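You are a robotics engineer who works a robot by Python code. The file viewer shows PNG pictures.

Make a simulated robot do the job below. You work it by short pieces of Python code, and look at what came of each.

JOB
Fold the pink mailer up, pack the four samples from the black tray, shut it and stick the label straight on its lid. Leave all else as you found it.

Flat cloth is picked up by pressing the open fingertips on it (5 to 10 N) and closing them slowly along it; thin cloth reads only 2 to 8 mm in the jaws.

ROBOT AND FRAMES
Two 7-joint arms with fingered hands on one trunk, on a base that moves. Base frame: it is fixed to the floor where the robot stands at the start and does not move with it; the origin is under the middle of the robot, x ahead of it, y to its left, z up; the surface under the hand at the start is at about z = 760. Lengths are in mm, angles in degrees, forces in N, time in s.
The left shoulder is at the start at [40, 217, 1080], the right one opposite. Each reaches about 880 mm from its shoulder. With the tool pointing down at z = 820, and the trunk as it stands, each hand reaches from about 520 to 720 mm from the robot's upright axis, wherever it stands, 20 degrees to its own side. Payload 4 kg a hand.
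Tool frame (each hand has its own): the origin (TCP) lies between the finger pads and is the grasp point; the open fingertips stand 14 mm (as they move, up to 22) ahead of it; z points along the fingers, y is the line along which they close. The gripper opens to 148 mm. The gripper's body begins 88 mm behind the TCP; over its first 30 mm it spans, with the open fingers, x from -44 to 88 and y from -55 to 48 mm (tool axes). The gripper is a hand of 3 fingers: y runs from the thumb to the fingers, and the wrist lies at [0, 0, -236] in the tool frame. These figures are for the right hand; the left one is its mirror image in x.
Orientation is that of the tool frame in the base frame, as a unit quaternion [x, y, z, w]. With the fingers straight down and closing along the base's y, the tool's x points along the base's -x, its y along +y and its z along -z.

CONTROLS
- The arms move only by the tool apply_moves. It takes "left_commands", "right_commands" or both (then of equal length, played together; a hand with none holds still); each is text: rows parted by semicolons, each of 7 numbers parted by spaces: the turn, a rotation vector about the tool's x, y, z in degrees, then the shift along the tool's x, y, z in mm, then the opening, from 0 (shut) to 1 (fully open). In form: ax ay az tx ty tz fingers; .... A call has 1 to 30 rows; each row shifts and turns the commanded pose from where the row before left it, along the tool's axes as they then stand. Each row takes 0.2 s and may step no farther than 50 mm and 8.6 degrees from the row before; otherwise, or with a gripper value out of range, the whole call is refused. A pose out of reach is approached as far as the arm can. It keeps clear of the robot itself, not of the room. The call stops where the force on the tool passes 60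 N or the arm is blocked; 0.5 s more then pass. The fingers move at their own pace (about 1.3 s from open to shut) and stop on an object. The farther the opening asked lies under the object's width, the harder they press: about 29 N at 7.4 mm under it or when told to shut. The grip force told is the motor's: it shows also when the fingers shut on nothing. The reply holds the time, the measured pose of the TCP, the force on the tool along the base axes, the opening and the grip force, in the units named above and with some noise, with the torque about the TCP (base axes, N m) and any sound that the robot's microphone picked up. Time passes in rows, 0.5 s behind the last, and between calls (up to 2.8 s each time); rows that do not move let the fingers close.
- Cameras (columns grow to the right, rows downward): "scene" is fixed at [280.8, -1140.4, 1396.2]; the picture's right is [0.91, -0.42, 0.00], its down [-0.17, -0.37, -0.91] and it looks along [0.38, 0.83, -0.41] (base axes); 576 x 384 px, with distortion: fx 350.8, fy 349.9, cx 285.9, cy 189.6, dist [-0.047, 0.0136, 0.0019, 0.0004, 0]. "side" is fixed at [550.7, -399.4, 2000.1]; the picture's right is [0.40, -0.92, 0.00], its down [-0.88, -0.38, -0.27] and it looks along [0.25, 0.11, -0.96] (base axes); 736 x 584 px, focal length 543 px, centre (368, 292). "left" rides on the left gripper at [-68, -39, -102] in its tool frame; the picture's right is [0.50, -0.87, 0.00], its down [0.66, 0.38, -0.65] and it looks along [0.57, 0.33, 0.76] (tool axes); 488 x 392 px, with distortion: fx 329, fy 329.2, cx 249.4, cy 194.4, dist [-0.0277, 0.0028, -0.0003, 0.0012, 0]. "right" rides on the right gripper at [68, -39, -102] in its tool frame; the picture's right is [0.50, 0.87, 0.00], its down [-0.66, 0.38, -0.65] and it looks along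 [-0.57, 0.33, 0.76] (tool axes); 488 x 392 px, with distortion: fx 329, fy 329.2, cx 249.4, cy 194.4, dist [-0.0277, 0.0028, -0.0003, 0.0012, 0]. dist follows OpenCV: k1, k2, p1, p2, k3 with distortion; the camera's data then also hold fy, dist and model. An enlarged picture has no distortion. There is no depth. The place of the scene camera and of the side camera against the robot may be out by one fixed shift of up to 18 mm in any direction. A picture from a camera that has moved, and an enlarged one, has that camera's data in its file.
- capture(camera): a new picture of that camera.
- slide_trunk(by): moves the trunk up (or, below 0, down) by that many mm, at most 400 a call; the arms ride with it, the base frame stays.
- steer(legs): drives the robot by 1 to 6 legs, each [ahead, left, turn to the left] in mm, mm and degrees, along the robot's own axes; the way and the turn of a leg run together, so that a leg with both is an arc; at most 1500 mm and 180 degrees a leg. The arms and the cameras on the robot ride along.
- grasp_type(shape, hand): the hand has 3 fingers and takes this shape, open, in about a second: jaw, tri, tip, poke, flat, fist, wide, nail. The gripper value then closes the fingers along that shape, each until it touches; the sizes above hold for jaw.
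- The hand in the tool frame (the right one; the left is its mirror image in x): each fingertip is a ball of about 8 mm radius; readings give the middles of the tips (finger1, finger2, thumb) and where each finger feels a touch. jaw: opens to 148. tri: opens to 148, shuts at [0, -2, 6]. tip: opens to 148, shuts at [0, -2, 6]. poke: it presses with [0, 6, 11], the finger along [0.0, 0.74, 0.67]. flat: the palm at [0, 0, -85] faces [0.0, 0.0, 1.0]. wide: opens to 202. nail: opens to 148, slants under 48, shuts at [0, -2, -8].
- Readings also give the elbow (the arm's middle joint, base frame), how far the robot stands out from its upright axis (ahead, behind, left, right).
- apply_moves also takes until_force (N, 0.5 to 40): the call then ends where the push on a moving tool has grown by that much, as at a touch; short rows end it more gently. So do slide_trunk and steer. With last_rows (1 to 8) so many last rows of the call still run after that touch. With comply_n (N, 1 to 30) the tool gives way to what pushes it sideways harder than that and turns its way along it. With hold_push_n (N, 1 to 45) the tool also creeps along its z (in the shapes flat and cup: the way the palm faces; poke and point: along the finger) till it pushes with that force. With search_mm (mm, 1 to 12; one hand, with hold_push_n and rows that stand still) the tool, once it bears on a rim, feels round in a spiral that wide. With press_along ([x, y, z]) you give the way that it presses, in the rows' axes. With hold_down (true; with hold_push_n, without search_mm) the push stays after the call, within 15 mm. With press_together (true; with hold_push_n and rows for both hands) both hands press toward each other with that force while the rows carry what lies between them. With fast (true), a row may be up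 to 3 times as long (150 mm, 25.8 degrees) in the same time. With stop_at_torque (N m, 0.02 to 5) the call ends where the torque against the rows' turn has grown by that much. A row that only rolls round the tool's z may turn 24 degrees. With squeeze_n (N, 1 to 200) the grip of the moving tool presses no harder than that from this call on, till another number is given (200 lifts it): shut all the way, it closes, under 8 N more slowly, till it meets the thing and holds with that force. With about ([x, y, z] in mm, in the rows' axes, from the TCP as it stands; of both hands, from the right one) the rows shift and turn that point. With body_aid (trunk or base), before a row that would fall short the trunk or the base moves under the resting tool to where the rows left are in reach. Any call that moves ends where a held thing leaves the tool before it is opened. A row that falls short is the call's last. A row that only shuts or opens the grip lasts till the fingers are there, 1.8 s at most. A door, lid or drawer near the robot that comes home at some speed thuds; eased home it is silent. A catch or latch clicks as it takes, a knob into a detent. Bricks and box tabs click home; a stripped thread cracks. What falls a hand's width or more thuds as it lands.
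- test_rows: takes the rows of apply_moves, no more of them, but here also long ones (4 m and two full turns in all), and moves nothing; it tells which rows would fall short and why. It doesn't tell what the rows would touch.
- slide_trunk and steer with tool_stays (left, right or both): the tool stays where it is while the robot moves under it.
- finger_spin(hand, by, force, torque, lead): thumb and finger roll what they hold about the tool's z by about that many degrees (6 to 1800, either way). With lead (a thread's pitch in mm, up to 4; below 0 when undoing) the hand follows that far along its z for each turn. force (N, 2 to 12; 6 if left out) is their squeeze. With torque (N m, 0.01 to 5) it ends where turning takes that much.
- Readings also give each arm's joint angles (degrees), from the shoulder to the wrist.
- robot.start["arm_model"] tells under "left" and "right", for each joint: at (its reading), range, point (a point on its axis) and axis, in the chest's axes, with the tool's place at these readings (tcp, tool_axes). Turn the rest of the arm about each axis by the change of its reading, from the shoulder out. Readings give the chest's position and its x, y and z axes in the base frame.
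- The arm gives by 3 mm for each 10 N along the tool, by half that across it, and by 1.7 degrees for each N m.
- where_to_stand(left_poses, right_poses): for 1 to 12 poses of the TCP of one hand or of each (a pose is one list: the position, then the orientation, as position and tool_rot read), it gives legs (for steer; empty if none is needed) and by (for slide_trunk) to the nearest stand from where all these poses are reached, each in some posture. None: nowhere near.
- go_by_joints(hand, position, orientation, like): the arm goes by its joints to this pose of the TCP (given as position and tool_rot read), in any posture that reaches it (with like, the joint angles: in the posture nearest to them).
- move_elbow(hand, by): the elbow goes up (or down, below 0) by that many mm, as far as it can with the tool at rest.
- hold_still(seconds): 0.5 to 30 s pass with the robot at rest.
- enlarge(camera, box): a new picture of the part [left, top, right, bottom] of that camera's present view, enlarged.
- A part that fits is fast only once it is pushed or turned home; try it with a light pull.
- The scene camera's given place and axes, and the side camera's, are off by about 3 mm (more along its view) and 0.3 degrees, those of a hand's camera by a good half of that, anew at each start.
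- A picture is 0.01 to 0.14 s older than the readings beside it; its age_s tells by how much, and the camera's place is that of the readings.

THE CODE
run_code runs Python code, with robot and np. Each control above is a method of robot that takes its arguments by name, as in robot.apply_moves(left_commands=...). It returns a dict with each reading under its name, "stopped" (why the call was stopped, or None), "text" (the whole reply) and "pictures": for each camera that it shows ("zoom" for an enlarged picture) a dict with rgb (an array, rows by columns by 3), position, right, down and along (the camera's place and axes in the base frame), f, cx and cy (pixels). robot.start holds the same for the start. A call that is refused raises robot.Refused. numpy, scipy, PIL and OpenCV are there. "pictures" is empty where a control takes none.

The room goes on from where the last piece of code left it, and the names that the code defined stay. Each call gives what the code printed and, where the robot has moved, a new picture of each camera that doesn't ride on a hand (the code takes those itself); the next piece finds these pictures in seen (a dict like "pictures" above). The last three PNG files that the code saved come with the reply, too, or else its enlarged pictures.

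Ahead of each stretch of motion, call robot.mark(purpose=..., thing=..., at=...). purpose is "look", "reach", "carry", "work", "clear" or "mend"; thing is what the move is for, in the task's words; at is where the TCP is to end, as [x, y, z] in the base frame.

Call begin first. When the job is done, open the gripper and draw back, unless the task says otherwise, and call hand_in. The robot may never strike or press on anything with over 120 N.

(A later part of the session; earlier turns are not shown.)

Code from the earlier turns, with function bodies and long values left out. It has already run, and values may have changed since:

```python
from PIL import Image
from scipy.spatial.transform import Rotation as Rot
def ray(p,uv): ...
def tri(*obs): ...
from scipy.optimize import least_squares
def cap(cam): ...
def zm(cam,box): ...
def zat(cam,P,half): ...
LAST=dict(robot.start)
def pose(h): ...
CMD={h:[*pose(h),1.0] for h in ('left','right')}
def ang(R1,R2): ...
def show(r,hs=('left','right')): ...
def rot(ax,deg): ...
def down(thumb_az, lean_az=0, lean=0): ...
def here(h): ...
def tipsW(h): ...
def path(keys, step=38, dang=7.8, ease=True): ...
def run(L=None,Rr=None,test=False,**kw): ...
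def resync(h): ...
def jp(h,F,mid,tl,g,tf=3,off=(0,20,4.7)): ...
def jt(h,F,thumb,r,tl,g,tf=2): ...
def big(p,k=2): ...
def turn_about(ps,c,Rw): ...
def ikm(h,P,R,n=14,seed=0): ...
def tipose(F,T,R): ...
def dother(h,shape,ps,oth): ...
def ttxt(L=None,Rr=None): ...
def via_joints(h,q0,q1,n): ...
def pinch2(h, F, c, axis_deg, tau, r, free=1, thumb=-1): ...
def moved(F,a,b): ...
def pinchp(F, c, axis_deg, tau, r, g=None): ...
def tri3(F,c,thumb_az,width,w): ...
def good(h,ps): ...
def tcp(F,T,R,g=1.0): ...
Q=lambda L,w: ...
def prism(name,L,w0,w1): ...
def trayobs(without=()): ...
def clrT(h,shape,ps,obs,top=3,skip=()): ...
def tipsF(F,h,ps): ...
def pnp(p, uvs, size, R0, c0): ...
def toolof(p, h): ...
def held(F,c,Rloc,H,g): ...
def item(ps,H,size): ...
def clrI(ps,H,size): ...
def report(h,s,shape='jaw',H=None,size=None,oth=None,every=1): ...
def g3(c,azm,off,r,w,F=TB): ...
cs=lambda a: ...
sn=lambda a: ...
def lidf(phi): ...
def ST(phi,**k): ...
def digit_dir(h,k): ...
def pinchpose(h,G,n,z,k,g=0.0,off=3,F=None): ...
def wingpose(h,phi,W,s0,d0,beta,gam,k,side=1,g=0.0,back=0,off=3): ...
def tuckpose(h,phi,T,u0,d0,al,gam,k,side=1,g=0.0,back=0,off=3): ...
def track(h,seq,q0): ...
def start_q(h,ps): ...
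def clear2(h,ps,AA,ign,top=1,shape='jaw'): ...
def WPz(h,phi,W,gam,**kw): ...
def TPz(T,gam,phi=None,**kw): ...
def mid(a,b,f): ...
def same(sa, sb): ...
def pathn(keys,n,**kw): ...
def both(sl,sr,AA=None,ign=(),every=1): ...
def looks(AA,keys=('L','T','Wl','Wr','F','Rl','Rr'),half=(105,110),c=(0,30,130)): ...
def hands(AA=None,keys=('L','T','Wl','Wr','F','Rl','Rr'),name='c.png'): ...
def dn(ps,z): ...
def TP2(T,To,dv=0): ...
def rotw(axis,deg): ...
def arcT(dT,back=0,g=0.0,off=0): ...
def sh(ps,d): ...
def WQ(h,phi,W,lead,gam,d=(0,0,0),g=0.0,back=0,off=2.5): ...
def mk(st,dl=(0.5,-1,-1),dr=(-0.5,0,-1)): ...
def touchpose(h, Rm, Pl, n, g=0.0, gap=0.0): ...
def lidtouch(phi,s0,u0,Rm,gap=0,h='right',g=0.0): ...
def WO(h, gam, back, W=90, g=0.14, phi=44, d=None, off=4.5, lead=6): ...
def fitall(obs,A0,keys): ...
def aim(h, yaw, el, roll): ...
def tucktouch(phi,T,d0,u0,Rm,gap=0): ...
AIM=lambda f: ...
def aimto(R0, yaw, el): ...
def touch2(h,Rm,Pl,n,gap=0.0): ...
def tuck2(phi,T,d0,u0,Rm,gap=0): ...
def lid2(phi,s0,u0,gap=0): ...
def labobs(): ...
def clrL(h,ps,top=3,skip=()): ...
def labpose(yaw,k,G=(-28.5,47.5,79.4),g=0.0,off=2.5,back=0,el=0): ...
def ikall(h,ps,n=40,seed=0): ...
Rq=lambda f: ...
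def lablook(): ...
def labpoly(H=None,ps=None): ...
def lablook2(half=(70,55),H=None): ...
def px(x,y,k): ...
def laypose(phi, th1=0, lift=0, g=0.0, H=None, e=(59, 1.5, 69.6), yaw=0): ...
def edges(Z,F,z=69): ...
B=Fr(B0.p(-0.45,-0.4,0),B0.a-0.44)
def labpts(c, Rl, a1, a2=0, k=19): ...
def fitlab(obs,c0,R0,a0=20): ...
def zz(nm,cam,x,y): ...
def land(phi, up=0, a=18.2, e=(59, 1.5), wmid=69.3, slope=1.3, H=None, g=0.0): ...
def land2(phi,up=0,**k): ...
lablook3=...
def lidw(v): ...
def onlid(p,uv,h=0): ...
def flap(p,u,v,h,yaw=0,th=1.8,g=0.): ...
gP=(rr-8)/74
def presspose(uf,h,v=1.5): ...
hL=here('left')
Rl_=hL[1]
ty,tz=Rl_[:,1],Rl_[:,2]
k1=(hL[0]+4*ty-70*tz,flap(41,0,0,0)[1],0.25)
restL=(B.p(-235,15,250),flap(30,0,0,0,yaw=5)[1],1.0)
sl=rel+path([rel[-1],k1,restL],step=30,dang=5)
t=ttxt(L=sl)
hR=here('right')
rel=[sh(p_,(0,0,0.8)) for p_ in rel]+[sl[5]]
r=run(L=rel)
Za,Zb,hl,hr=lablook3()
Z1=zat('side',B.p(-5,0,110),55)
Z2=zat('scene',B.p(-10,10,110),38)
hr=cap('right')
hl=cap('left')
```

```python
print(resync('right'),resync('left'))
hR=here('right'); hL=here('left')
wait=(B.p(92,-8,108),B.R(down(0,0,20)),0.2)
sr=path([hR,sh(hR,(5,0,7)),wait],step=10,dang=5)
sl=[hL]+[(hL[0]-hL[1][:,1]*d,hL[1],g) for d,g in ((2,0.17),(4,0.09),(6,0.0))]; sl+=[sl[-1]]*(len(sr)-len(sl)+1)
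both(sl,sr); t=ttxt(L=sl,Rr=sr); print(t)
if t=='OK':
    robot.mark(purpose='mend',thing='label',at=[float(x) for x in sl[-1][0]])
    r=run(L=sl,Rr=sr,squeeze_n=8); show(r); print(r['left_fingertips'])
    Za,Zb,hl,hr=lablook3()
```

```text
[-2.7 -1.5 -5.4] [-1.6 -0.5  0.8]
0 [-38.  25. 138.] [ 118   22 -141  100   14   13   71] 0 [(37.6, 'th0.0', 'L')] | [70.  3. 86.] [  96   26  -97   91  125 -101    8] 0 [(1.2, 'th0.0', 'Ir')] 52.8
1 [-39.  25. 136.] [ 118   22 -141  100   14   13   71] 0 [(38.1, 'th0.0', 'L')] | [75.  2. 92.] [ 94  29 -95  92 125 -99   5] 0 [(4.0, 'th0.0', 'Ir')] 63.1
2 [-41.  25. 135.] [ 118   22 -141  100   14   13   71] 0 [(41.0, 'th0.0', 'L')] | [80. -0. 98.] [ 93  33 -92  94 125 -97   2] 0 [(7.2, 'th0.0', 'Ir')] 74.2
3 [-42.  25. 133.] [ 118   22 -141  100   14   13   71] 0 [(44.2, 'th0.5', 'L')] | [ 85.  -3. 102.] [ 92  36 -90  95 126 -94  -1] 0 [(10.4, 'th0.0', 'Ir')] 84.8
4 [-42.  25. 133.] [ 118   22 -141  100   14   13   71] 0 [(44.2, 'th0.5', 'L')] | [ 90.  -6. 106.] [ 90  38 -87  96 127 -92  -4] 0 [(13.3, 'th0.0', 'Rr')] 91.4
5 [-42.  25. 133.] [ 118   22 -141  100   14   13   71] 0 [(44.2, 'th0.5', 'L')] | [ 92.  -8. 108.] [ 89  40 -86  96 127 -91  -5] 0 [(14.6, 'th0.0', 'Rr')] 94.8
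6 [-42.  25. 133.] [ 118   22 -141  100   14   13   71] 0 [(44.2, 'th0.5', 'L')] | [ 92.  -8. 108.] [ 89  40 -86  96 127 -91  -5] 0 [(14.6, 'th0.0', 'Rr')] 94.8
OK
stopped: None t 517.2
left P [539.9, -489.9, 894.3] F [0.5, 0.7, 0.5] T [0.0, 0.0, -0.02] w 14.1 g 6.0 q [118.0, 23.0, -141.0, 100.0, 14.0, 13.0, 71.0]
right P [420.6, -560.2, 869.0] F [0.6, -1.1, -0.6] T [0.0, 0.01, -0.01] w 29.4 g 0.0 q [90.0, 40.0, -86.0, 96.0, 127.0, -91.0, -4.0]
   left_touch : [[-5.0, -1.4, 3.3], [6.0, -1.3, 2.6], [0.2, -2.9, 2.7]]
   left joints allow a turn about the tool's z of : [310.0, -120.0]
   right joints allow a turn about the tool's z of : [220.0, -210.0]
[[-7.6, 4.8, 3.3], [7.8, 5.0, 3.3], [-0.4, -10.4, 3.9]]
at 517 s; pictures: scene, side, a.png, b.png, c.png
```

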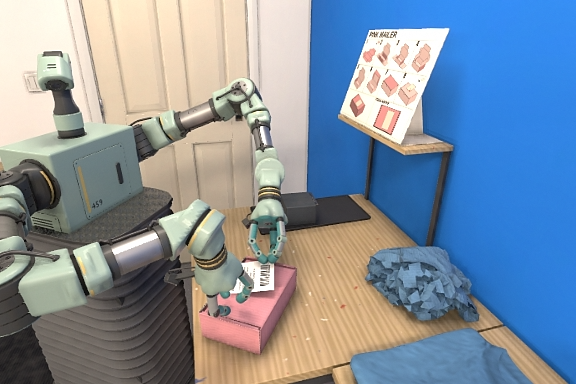

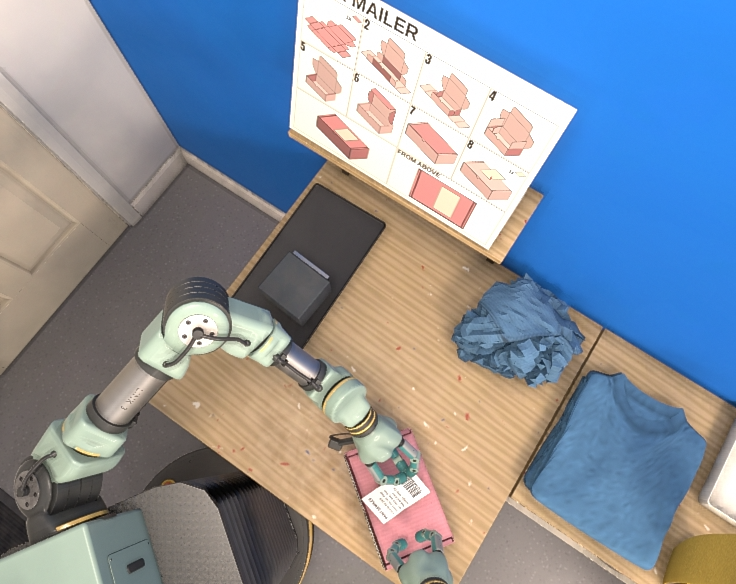

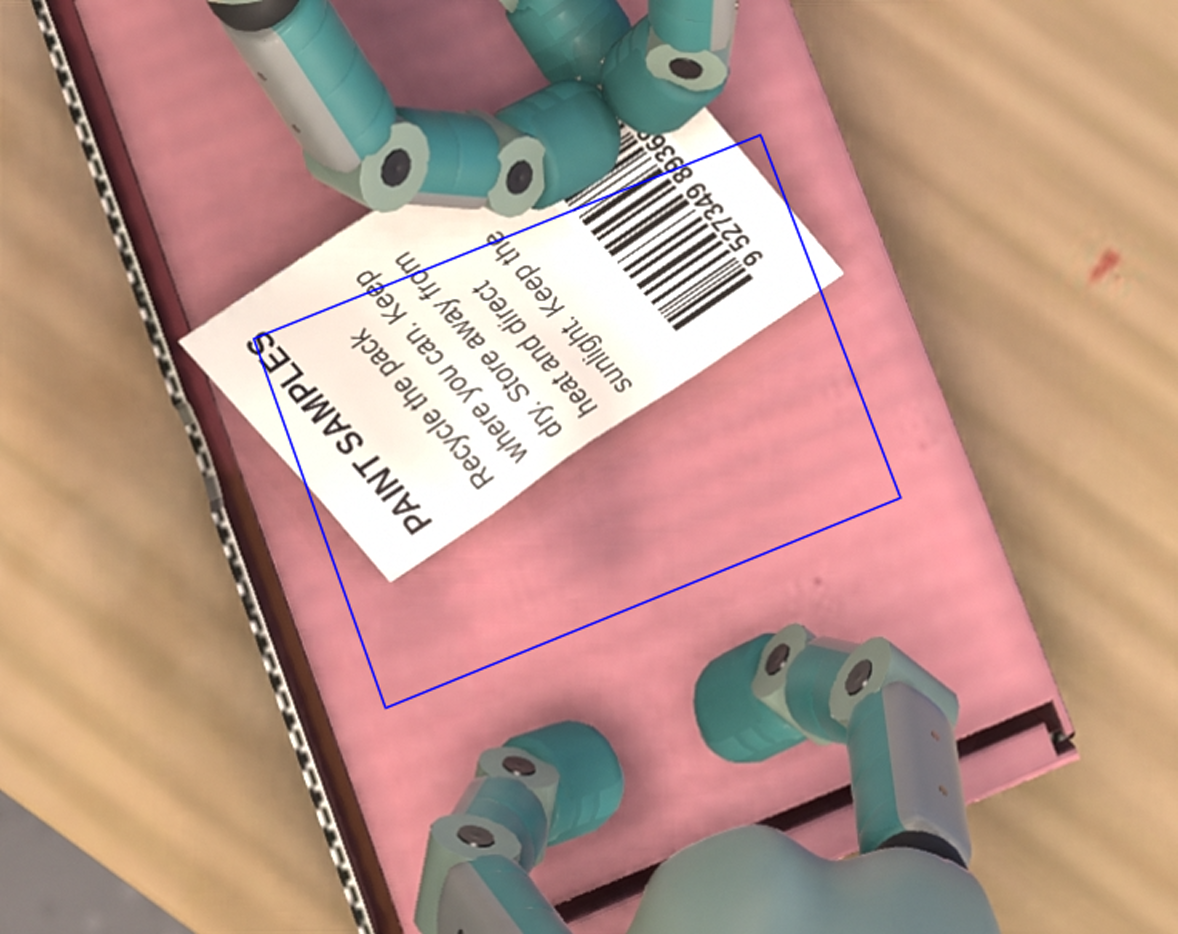

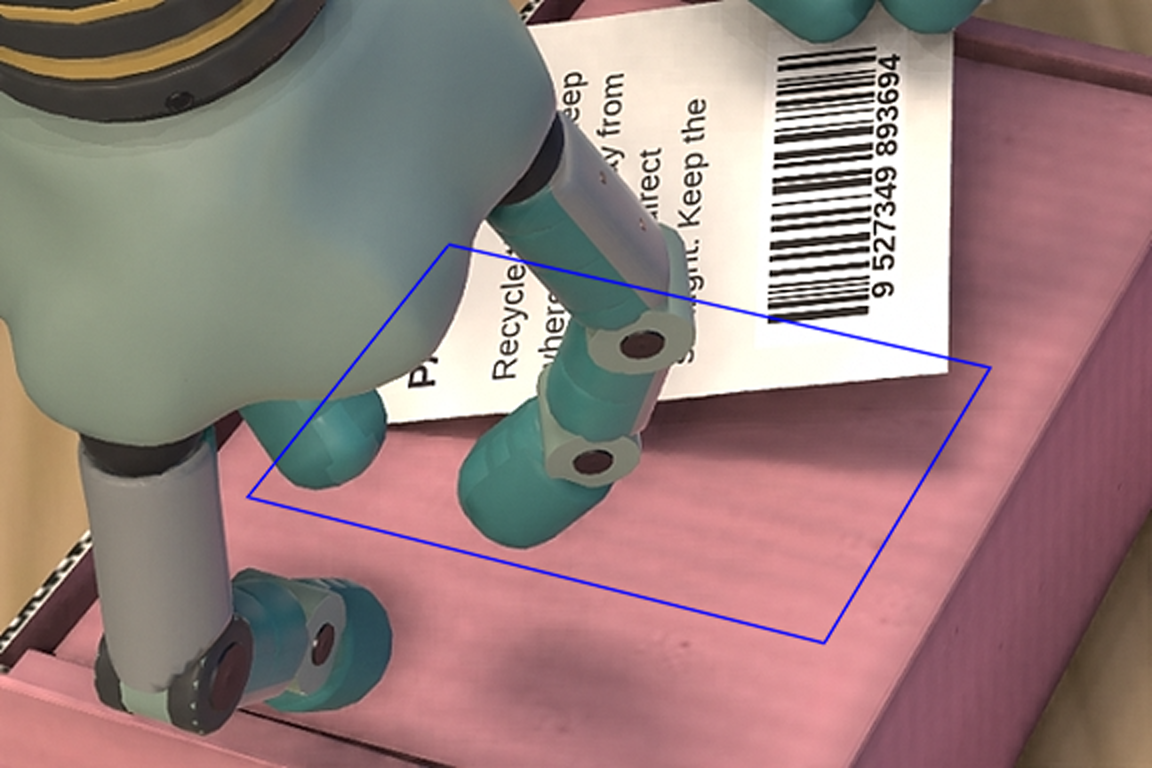

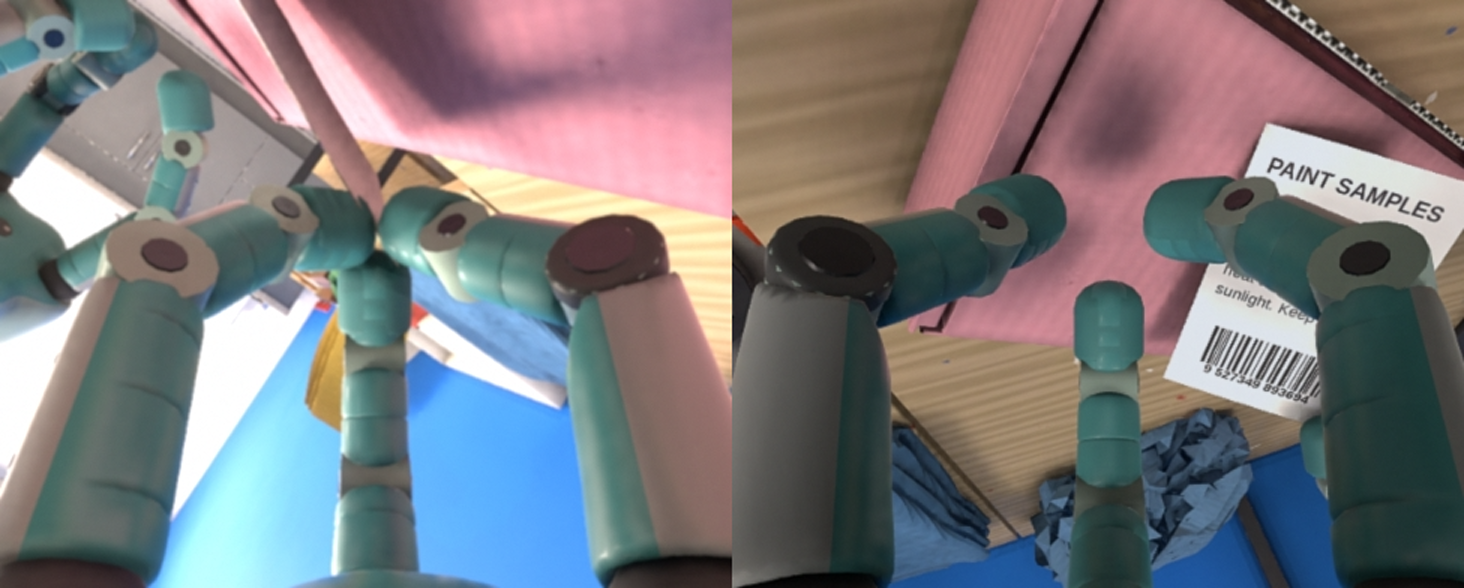

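```python
Z1=zat('side',B.p(-12,0,105),55); Z2=zat('scene',B.p(-20,10,112),36)
Image.fromarray(big(Z1,1.6)).save('a.png'); Image.fromarray(big(Z2,2)).save('b.png')
Z3=zm('left',[190,80,310,200]); Image.fromarray(big(Z3,2)).save('c.png')
obs=[(Za,'NL',px(178,342,1.6),1),(Za,'NR',px(390,583,1.6),1),(Za,'FR',px(844,273,1.6),1),(Zb,'FR',px(948,373,2),1),(hr,'NR',px(1265-732,123,1.5),0.6),(hr,'FR',px(1164-732,379,1.5),0.4),(hr,'NL',px(1469-732,181,1.5),0.3)]
for k,a,b in (('FR',2,3),('NR',1,4),('NL',0,6)):
    X,e=tri((obs[a][0],obs[a][2]),(obs[b][0],obs[b][2])); X=B.inv(X); print(k,X.round(1),e,'above lid',round(X[2]-lidw(X[1]),1))
print([B.inv(t).round(1) for t in tipsW('left')])
```

```text
FR [12.2 62.6 93.1] [0.1, 0.1] above lid 22.5
NR [ 37.2 -46.2  67.5] [0.2, 0.2] above lid 0.4
NL [-24.3 -68.4  99. ] [0.8, 0.8] above lid 32.6
[array([-36.9,  18.8, 133.2]), array([-39.9,  33.6, 136.3]), array([-48.3,  25.9, 123. ])]
at 517 s; pictures: a.png, b.png, c.png
```

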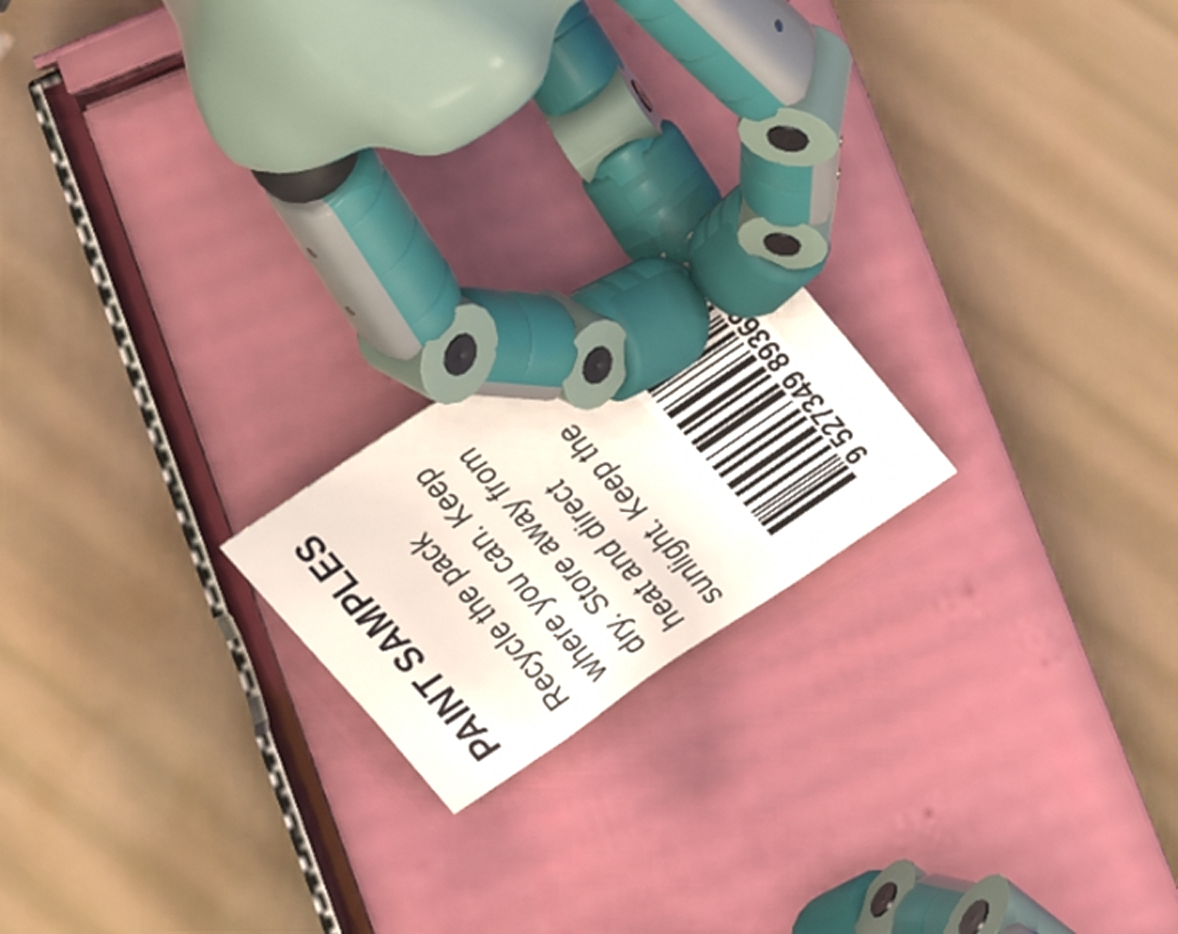

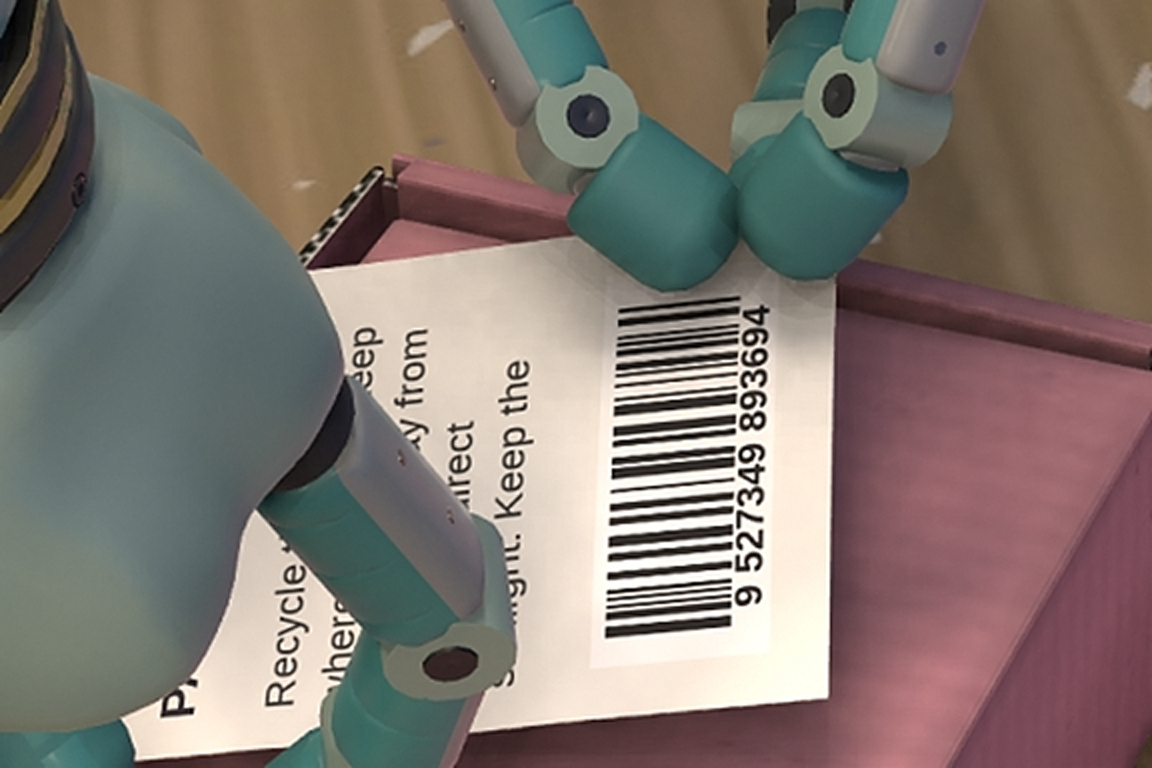

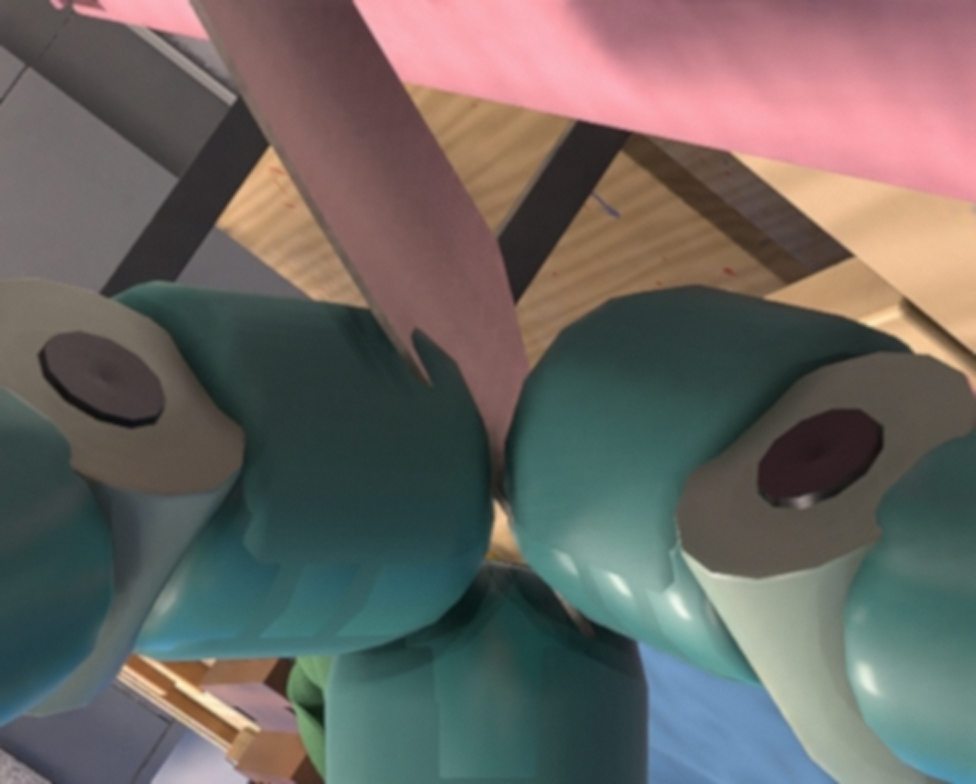

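```python
def labpts3(c,Rl,a1,a2):
    return labpts(c,Rl,a1,a2)
def fitlab2(pts,lines,c0,R0):
    def f(x):
        Pt=labpts(x[:3],Rot.from_rotvec(x[3:6]).as_matrix()@R0,x[6],x[7]); o=[]
        for p,k,uv,w in pts:
            O,d=ray(p,uv); X=B.p(Pt[k])-O; o+=list(w*(X-d*(X@d)))
        for p,ka,kb,uv in lines:
            O,d=ray(p,uv); a_,b_=B.p(Pt[ka]),B.p(Pt[kb]); n=np.cross(d,b_-a_); n/=np.linalg.norm(n); o.append((a_-O)@n)
        return np.array(o)
    s=least_squares(f,np.r_[c0,0,0,0,0,0]); x=s.x; Rl=Rot.from_rotvec(x[3:6]).as_matrix()@R0
    print('res',np.abs(s.fun).round(1),'bend',x[6:].round(1),'c',x[:3].round(1),'yaw,th1,phi',Rot.from_matrix(Rl).as_euler('ZXY',degrees=True).round(1))
    return x[:3],Rl,x[6],x[7]
pts=[(Z1,'NL',px(219,547,1.6),1),(Z1,'NR',px(454,814,1.6),1),(Z1,'FR',px(958,472,1.6),1),(Z2,'FR',px(828,698,2),1),obs[4],obs[6]]
lines=[(Z1,'FR','FL',px(804,289,1.6)),(Z2,'FR','FL',px(836,290,2)),(Z1,'FR','KR',px(830,552,1.6)),(Z2,'FR','KR',px(620,718,2)),(Z2,'KR','MR',px(480,735,2)),(Z1,'KR','MR',px(690,643,1.6)),(Z2,'MR','NR',px(140,760,2)),(Z2,'KL','ML',px(570,237,2)),(Z1,'KL','ML',px(438,404,1.6)),(Z2,'ML','NL',px(315,270,2))]
cL,RL,a1,a2=fitlab2(pts,lines,np.array([-5,-3,97.]),rot('w',13)@rot('u',13)@rot('v',27))
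Pt=labpts(cL,RL,a1,a2)
for k,v in Pt.items(): print(k,v.round(1))
Pm,Rm=pose('left'); Pc,Rc=CMD['left'][:2]
print('y in tool',(Rc.T@B.M@RL[:,1]).round(3),'x in tool',(Rc.T@B.M@RL[:,0]).round(3),'meas-cmd',(B.M.T@(Pm-Pc)).round(1))
pinc=B.inv(Pm+Rm@np.array([0,-2.6,3.5]))+np.array([1.8,3.8,0.3]); print('pinch on label',(RL.T@(pinc-cL)).round(1))
```

```text
res [0.4 0.2 0.  0.6 0.4 0.1 0.  0.3 0.  0.  0.1 0.1 0.2 0.2 0.1 0.4 0.9 1.8
 0.1 0.1 0.2 0.2 0.4 0.8 0.6 0.6 0.7 0.1] bend [-2.3  0.5] c [-7.  -3.2 98.7] yaw,th1,phi [12.  14.5 32. ]
FR [12.  62.4 93.4]
KR [19.7 26.4 83.9]
MR [28.1 -9.7 75.7]
NR [ 36.4 -45.8  67.1]
NL [-24.6 -69.  106.1]
ML [-32.9 -32.9 114.6]
KL [-41.3   3.2 122.9]
FL [-48.9  39.2 132.4]
y in tool [ 0.998  0.045 -0.04 ] x in tool [0.033 0.165 0.986] meas-cmd [-1.9 -0.2  0.1]
pinch on label [-33.4  46.    2.6]
at 517 s; pictures: none, as the robot has not moved
```

```python
yt=np.array([0.998,0.03,-0.04]); yt/=np.linalg.norm(yt); xt=np.array([0.04,0,1.]); xt-=yt*(xt@yt); xt/=np.linalg.norm(xt); FT=np.array([xt,yt,np.cross(xt,yt)]).T
pp=np.array([0,-2.6,3.5]); print(resync('left')); Pc,Rc=CMD['left'][:2]
offw=B.p(cL+RL@np.array([-33.4,46,0.]))+np.array([0,0,1.5])-(Pc+Rc@pp); print((B.M.T@offw).round(1), Rot.from_matrix(B.M.T@Rc@FT).as_euler('ZXY',degrees=True).round(1))
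offw=B.d((1.2,3.4,-0.5))
k1=flap(38,-6.5,47.5,42); fin=flap(43,-7.5,47.5,19)
s=path([here('left'),k1,fin],step=7,dang=3.2); both(s,None); print(ttxt(L=s))
```

```text
[-0.2 -1.1 -0.2]
[ 0.3  4.1 -0.3] [12.5 13.8 41.5]
0 [-38.  28. 133.] [ 118   21 -141   97   13   17   70] 0 [(43.9, 'th0.5', 'L')] | [ 92.  -8. 108.] [ 89  40 -86  97 127 -91  -5] 0 [(14.6, 'th0.0', 'Rr')] 90.7
1 [-32.  32. 132.] [ 117   20 -141   94   12   21   70] 0 [(43.0, 'th0.5', 'L')] | [ 92.  -8. 108.] [ 89  40 -86  97 127 -91  -5] 0 [(14.6, 'th0.0', 'Rr')] 84.9
2 [-26.  35. 131.] [ 116   19 -142   91   11   26   69] 0 [(41.4, 'th0.5', 'L')] | [ 92.  -8. 108.] [ 89  40 -86  97 127 -91  -5] 0 [(14.6, 'th0.0', 'Rr')] 79.3
3 [-20.  38. 129.] [ 115   17 -142   87   10   31   68] 0 [(39.1, 'th0.5', 'L')] | [ 92.  -8. 108.] [ 89  40 -86  97 127 -91  -5] 0 [(14.6, 'th0.0', 'Rr')] 73.9
4 [-15.  41. 126.] [ 113   16 -141   83    8   37   67] 0 [(35.9, 'th0.5', 'L')] | [ 92.  -8. 108.] [ 89  40 -86  97 127 -91  -5] 0 [(14.6, 'th0.0', 'Rr')] 69.1
5 [-11.  43. 122.] [ 111   14 -141   78    6   43   66] 0 [(31.8, 'th0.5', 'L')] | [ 92.  -8. 108.] [ 89  40 -86  97 127 -91  -5] 0 [(14.6, 'th0.0', 'Rr')] 65.7
6 [ -9.  44. 117.] [ 109   13 -141   74    4   50   64] 0 [(27.3, 'th0.5', 'L')] | [ 92.  -8. 108.] [ 89  40 -86  97 127 -91  -5] 0 [(14.6, 'th0.0', 'Rr')] 64.6
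7 [ -9.  44. 111.] [ 109   12 -142   73    3   50   65] 0 [(21.1, 'th0.5', 'L')] | [ 92.  -8. 108.] [ 89  40 -86  97 127 -91  -5] 0 [(14.6, 'th0.0', 'Rr')] 64.8
8 [ -9.  44. 104.] [ 109   11 -143   73    3   50   66] 0 [(14.6, 'th0.5', 'L')] | [ 92.  -8. 108.] [ 89  40 -86  97 127 -91  -5] 0 [(14.6, 'th0.0', 'Rr')] 65.8
9 [-9. 44. 97.] [ 109   11 -144   72    3   49   66] 0 [(8.0, 'th0.0', 'L')] | [ 92.  -8. 108.] [ 89  40 -86  97 127 -91  -5] 0 [(14.6, 'th0.0', 'Rr')] 67.4
10 [-9. 44. 94.] [ 109   10 -144   72    3   49   67] 0 [(4.6, 'th0.0', 'L')] | [ 92.  -8. 108.] [ 89  40 -86  97 127 -91  -5] 0 [(14.6, 'th0.0', 'Rr')] 68.4
OK
at 517 s; pictures: scene, side
```

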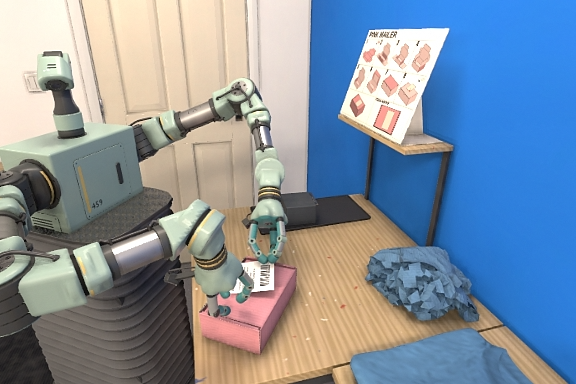

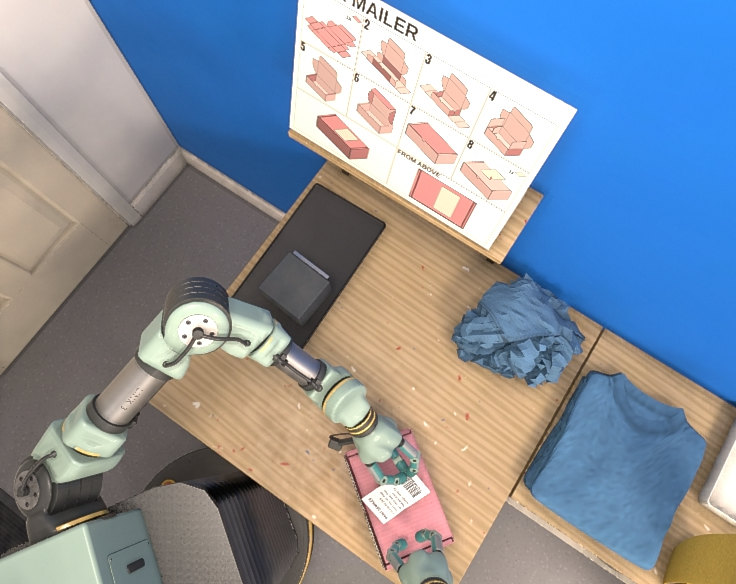

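```python
fin=flap(42,-7.3,47.5,24); s=path([here('left'),k1,fin],step=7,dang=3.2); t=ttxt(L=s); print(t)
if t=='OK':
    robot.mark(purpose='mend',thing='label',at=[float(x) for x in fin[0]])
    r=run(L=s); show(r,('left',)); print(r['left_fingertips'],B.inv(pose('left')[0]).round(1),B.inv(CMD['left'][0]).round(1),ang(pose('left')[1],CMD['left'][1]))
    Za,Zb,hl,hr=lablook3()
```

```text
OK
stopped: None t 520.0
left P [527.2, -529.5, 860.3] F [-0.3, 0.4, -0.3] T [-0.01, 0.01, -0.03] w 8.5 g 7.9 q [105.0, 15.0, -133.0, 72.0, -13.0, 48.0, 77.0]
   left_touch : [[-3.6, 1.6, 3.5], None, [0.7, -3.4, 4.5]]
   left joints allow a turn about the tool's z of : [270.0, -110.0]
[[-6.7, 4.6, 2.9], [7.0, 4.1, 2.7], [-0.7, -9.0, 4.3]] [-7.3 44.6 99.3] [-9.4 44.2 98.8] 0.23192342136308855
at 520 s; pictures: scene, side, a.png, b.png, c.png
```

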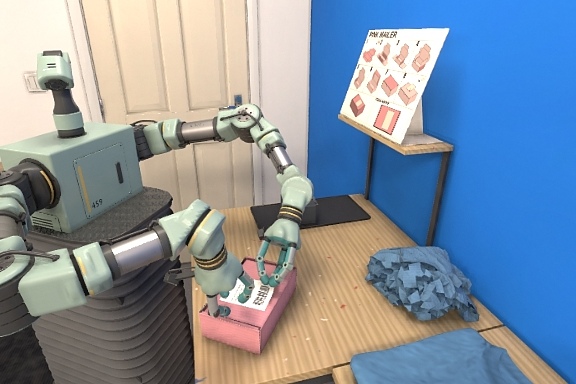

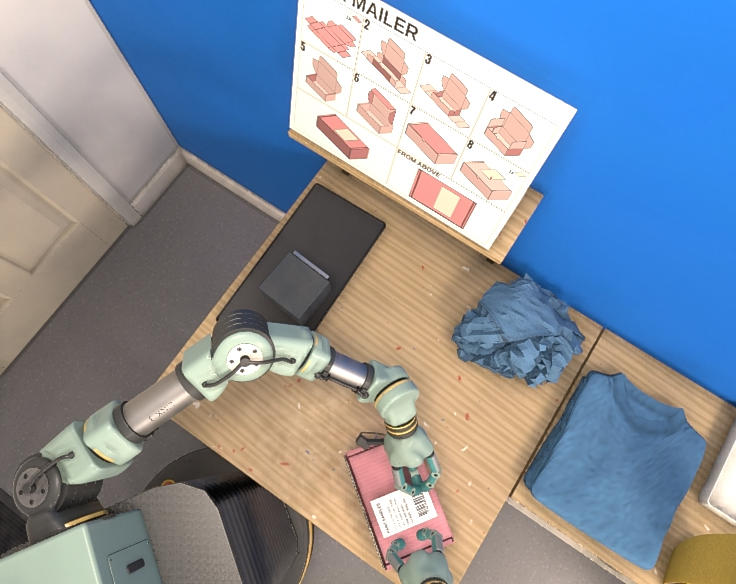

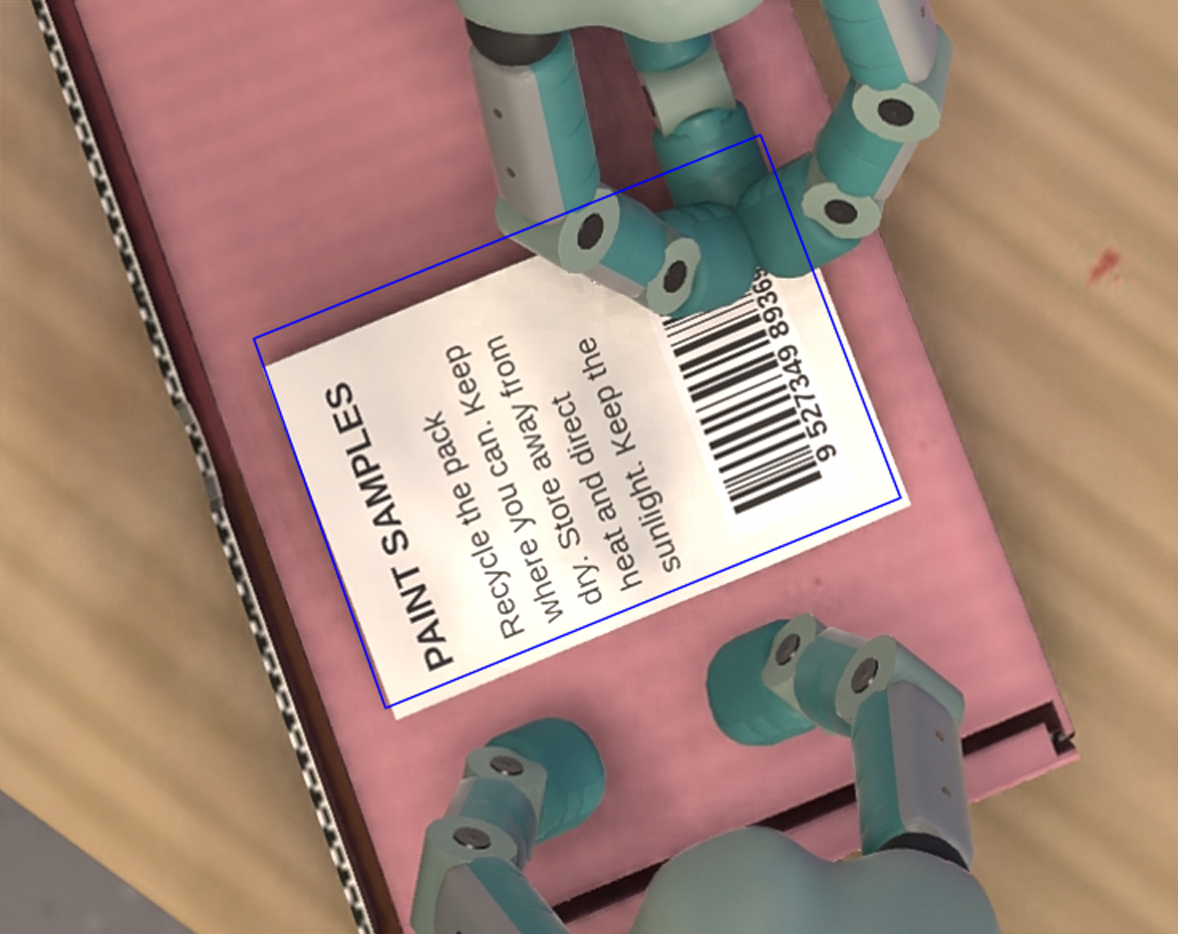

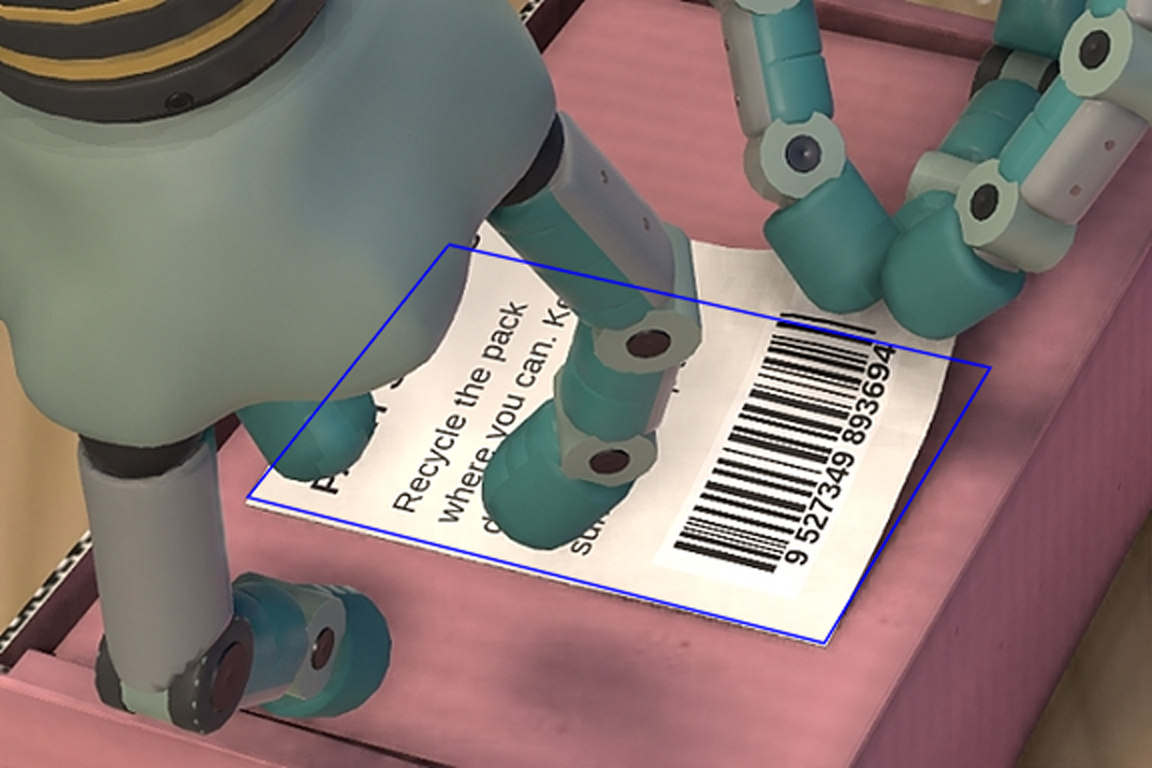

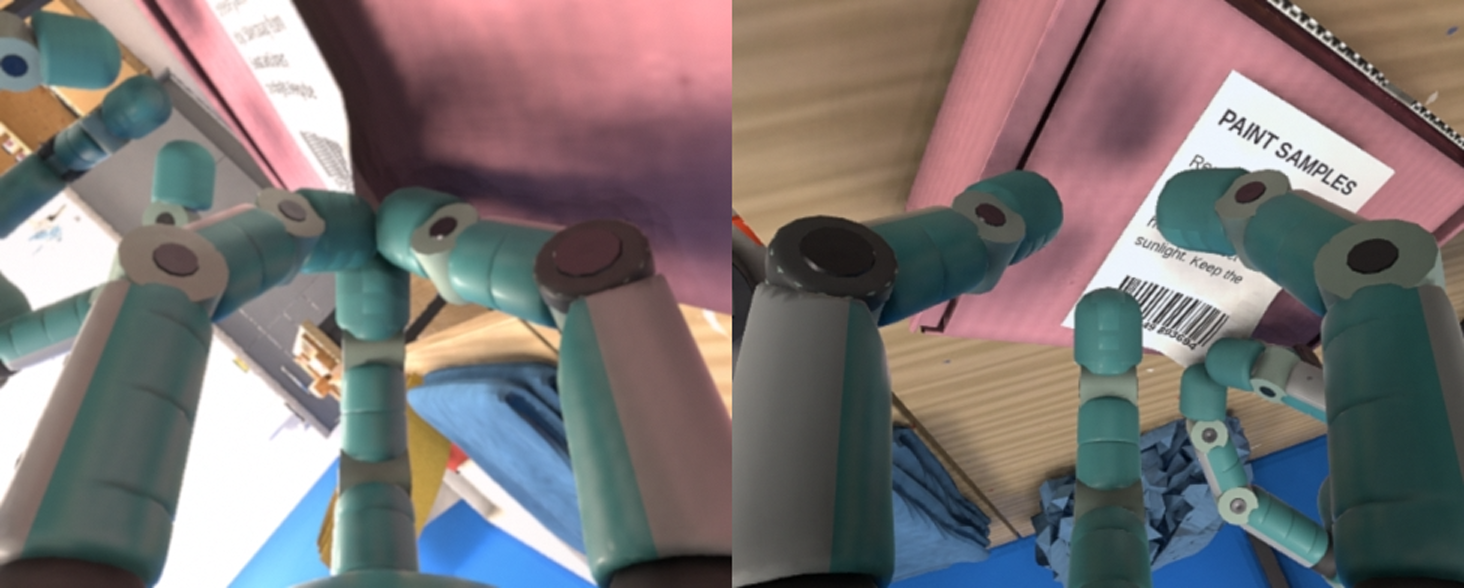

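```python
print(resync('right'),LAST['right_width'])
hL=here('left'); t1=sh(hL,(-2.2,-0.8,-5))
RP=B.R(rot('v',-3)@down(0,-90,1.8))
pre=presspose(44,10,v=0.5); m=mid(here('right'),pre,0.55); m=(m[0]+np.array([0,0,3.]),m[1],gP)
sr=path([here('right'),m,pre],step=12,dang=5); sl=[mid(hL,t1,min(1,(i+1)/3)) for i in range(len(sr))]
both(sl,sr); both([t1],[presspose(44,0,v=0.5)]); t=ttxt(L=sl,Rr=sr); print(t)
if t=='OK':
    robot.mark(purpose='work',thing='label',at=[float(x) for x in presspose(44,0,v=0.5)[0]])
    r=run(L=sl,Rr=sr,squeeze_n=5); show(r)
    print(r['left_fingertips'],B.inv(pose('left')[0]).round(1),[B.inv(t).round(1) for t in tipsW('left')],[B.inv(t).round(1) for t in tipsW('right')])
    Za,Zb,hl,hr=lablook3()
```

```text
[-0.5 -0.1 -0.2] 29.1
0 [-10.  44.  97.] [ 105   15 -133   72  -13   48   77] 0 [(7.8, 'th0.5', 'L')] | [ 85.  -6. 107.] [ 91  37 -89  96 127 -94  -1] 0 [(13.9, 'th0.0', 'Ir')] 58.2
1 [-11.  44.  96.] [ 105   15 -133   73  -13   48   77] 0 [(6.2, 'th0.5', 'L')] | [ 80.  -5. 105.] [ 93  34 -91  95 126 -96   2] 0 [(13.1, 'th0.0', 'Ir')] 50.6
2 [-12.  43.  94.] [ 104   15 -134   73  -13   48   77] 0 [(4.5, 'th0.5', 'L')] | [ 75.  -3. 103.] [ 95  31 -93  94 126 -98   5] 0 [(12.3, 'th0.0', 'Ir')] 43.1
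3 [-12.  43.  94.] [ 104   15 -134   73  -13   48   77] 0 [(4.5, 'th0.5', 'L')] | [69. -2. 99.] [  96   28  -96   93  126 -100    8] 0 [(12.3, 'th0.0', 'Ir')] 36.2
4 [-12.  43.  94.] [ 104   15 -134   73  -13   48   77] 0 [(4.5, 'th0.5', 'L')] | [64. -0. 95.] [  97   25  -98   91  126 -102   10] 0 [(9.9, 'f10.0', 'L')] 29.2
5 [-12.  43.  94.] [ 104   15 -134   73  -13   48   77] 0 [(4.5, 'th0.5', 'L')] | [61.  1. 93.] [  98   23  -99   90  126 -103   11] 0 [(6.7, 'f10.0', 'L')] 25.1
0 [-12.  43.  94.] [ 104   15 -134   73  -13   48   77] 0 [(4.5, 'th0.5', 'L')] | [61.  1. 83.] [  96   23  -99   90  125 -103   11] 0 [(-3.3, 'f10.0', 'L')] 23.1
OK
stopped: None t 521.6
left P [529.0, -525.7, 853.7] F [0.8, 0.8, 0.1] T [0.0, 0.01, 0.0] w 7.2 g 5.5 q [103.0, 16.0, -131.0, 73.0, -17.0, 48.0, 79.0]
right P [447.0, -547.4, 851.9] F [0.0, 0.2, -0.2] T [0.02, -0.02, -0.01] w 51.5 g 0.0 q [98.0, 23.0, -100.0, 91.0, 126.0, -103.0, 12.0]
   left_touch : [[-3.7, 0.8, 4.1], [2.6, 0.5, 4.4], [0.1, -2.2, 4.2]]
   left joints allow a turn about the tool's z of : [270.0, -110.0]
   right joints allow a turn about the tool's z of : [190.0, -220.0]
[[-6.5, 4.6, 4.6], [6.7, 4.6, 4.0], [-0.2, -9.3, 4.7]] [-11.2  43.2  92.7] [array([-4.8, 36.6, 93.2]), array([-5.1, 49.8, 93.3]), array([-13.9,  42.8,  82.6])] [array([ 46. , -27.5,  82.5]), array([46. , 30.6, 85.3]), array([96.6,  0.9, 87.2])]
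at 522 s; pictures: scene, side, a.png, b.png, c.png
```

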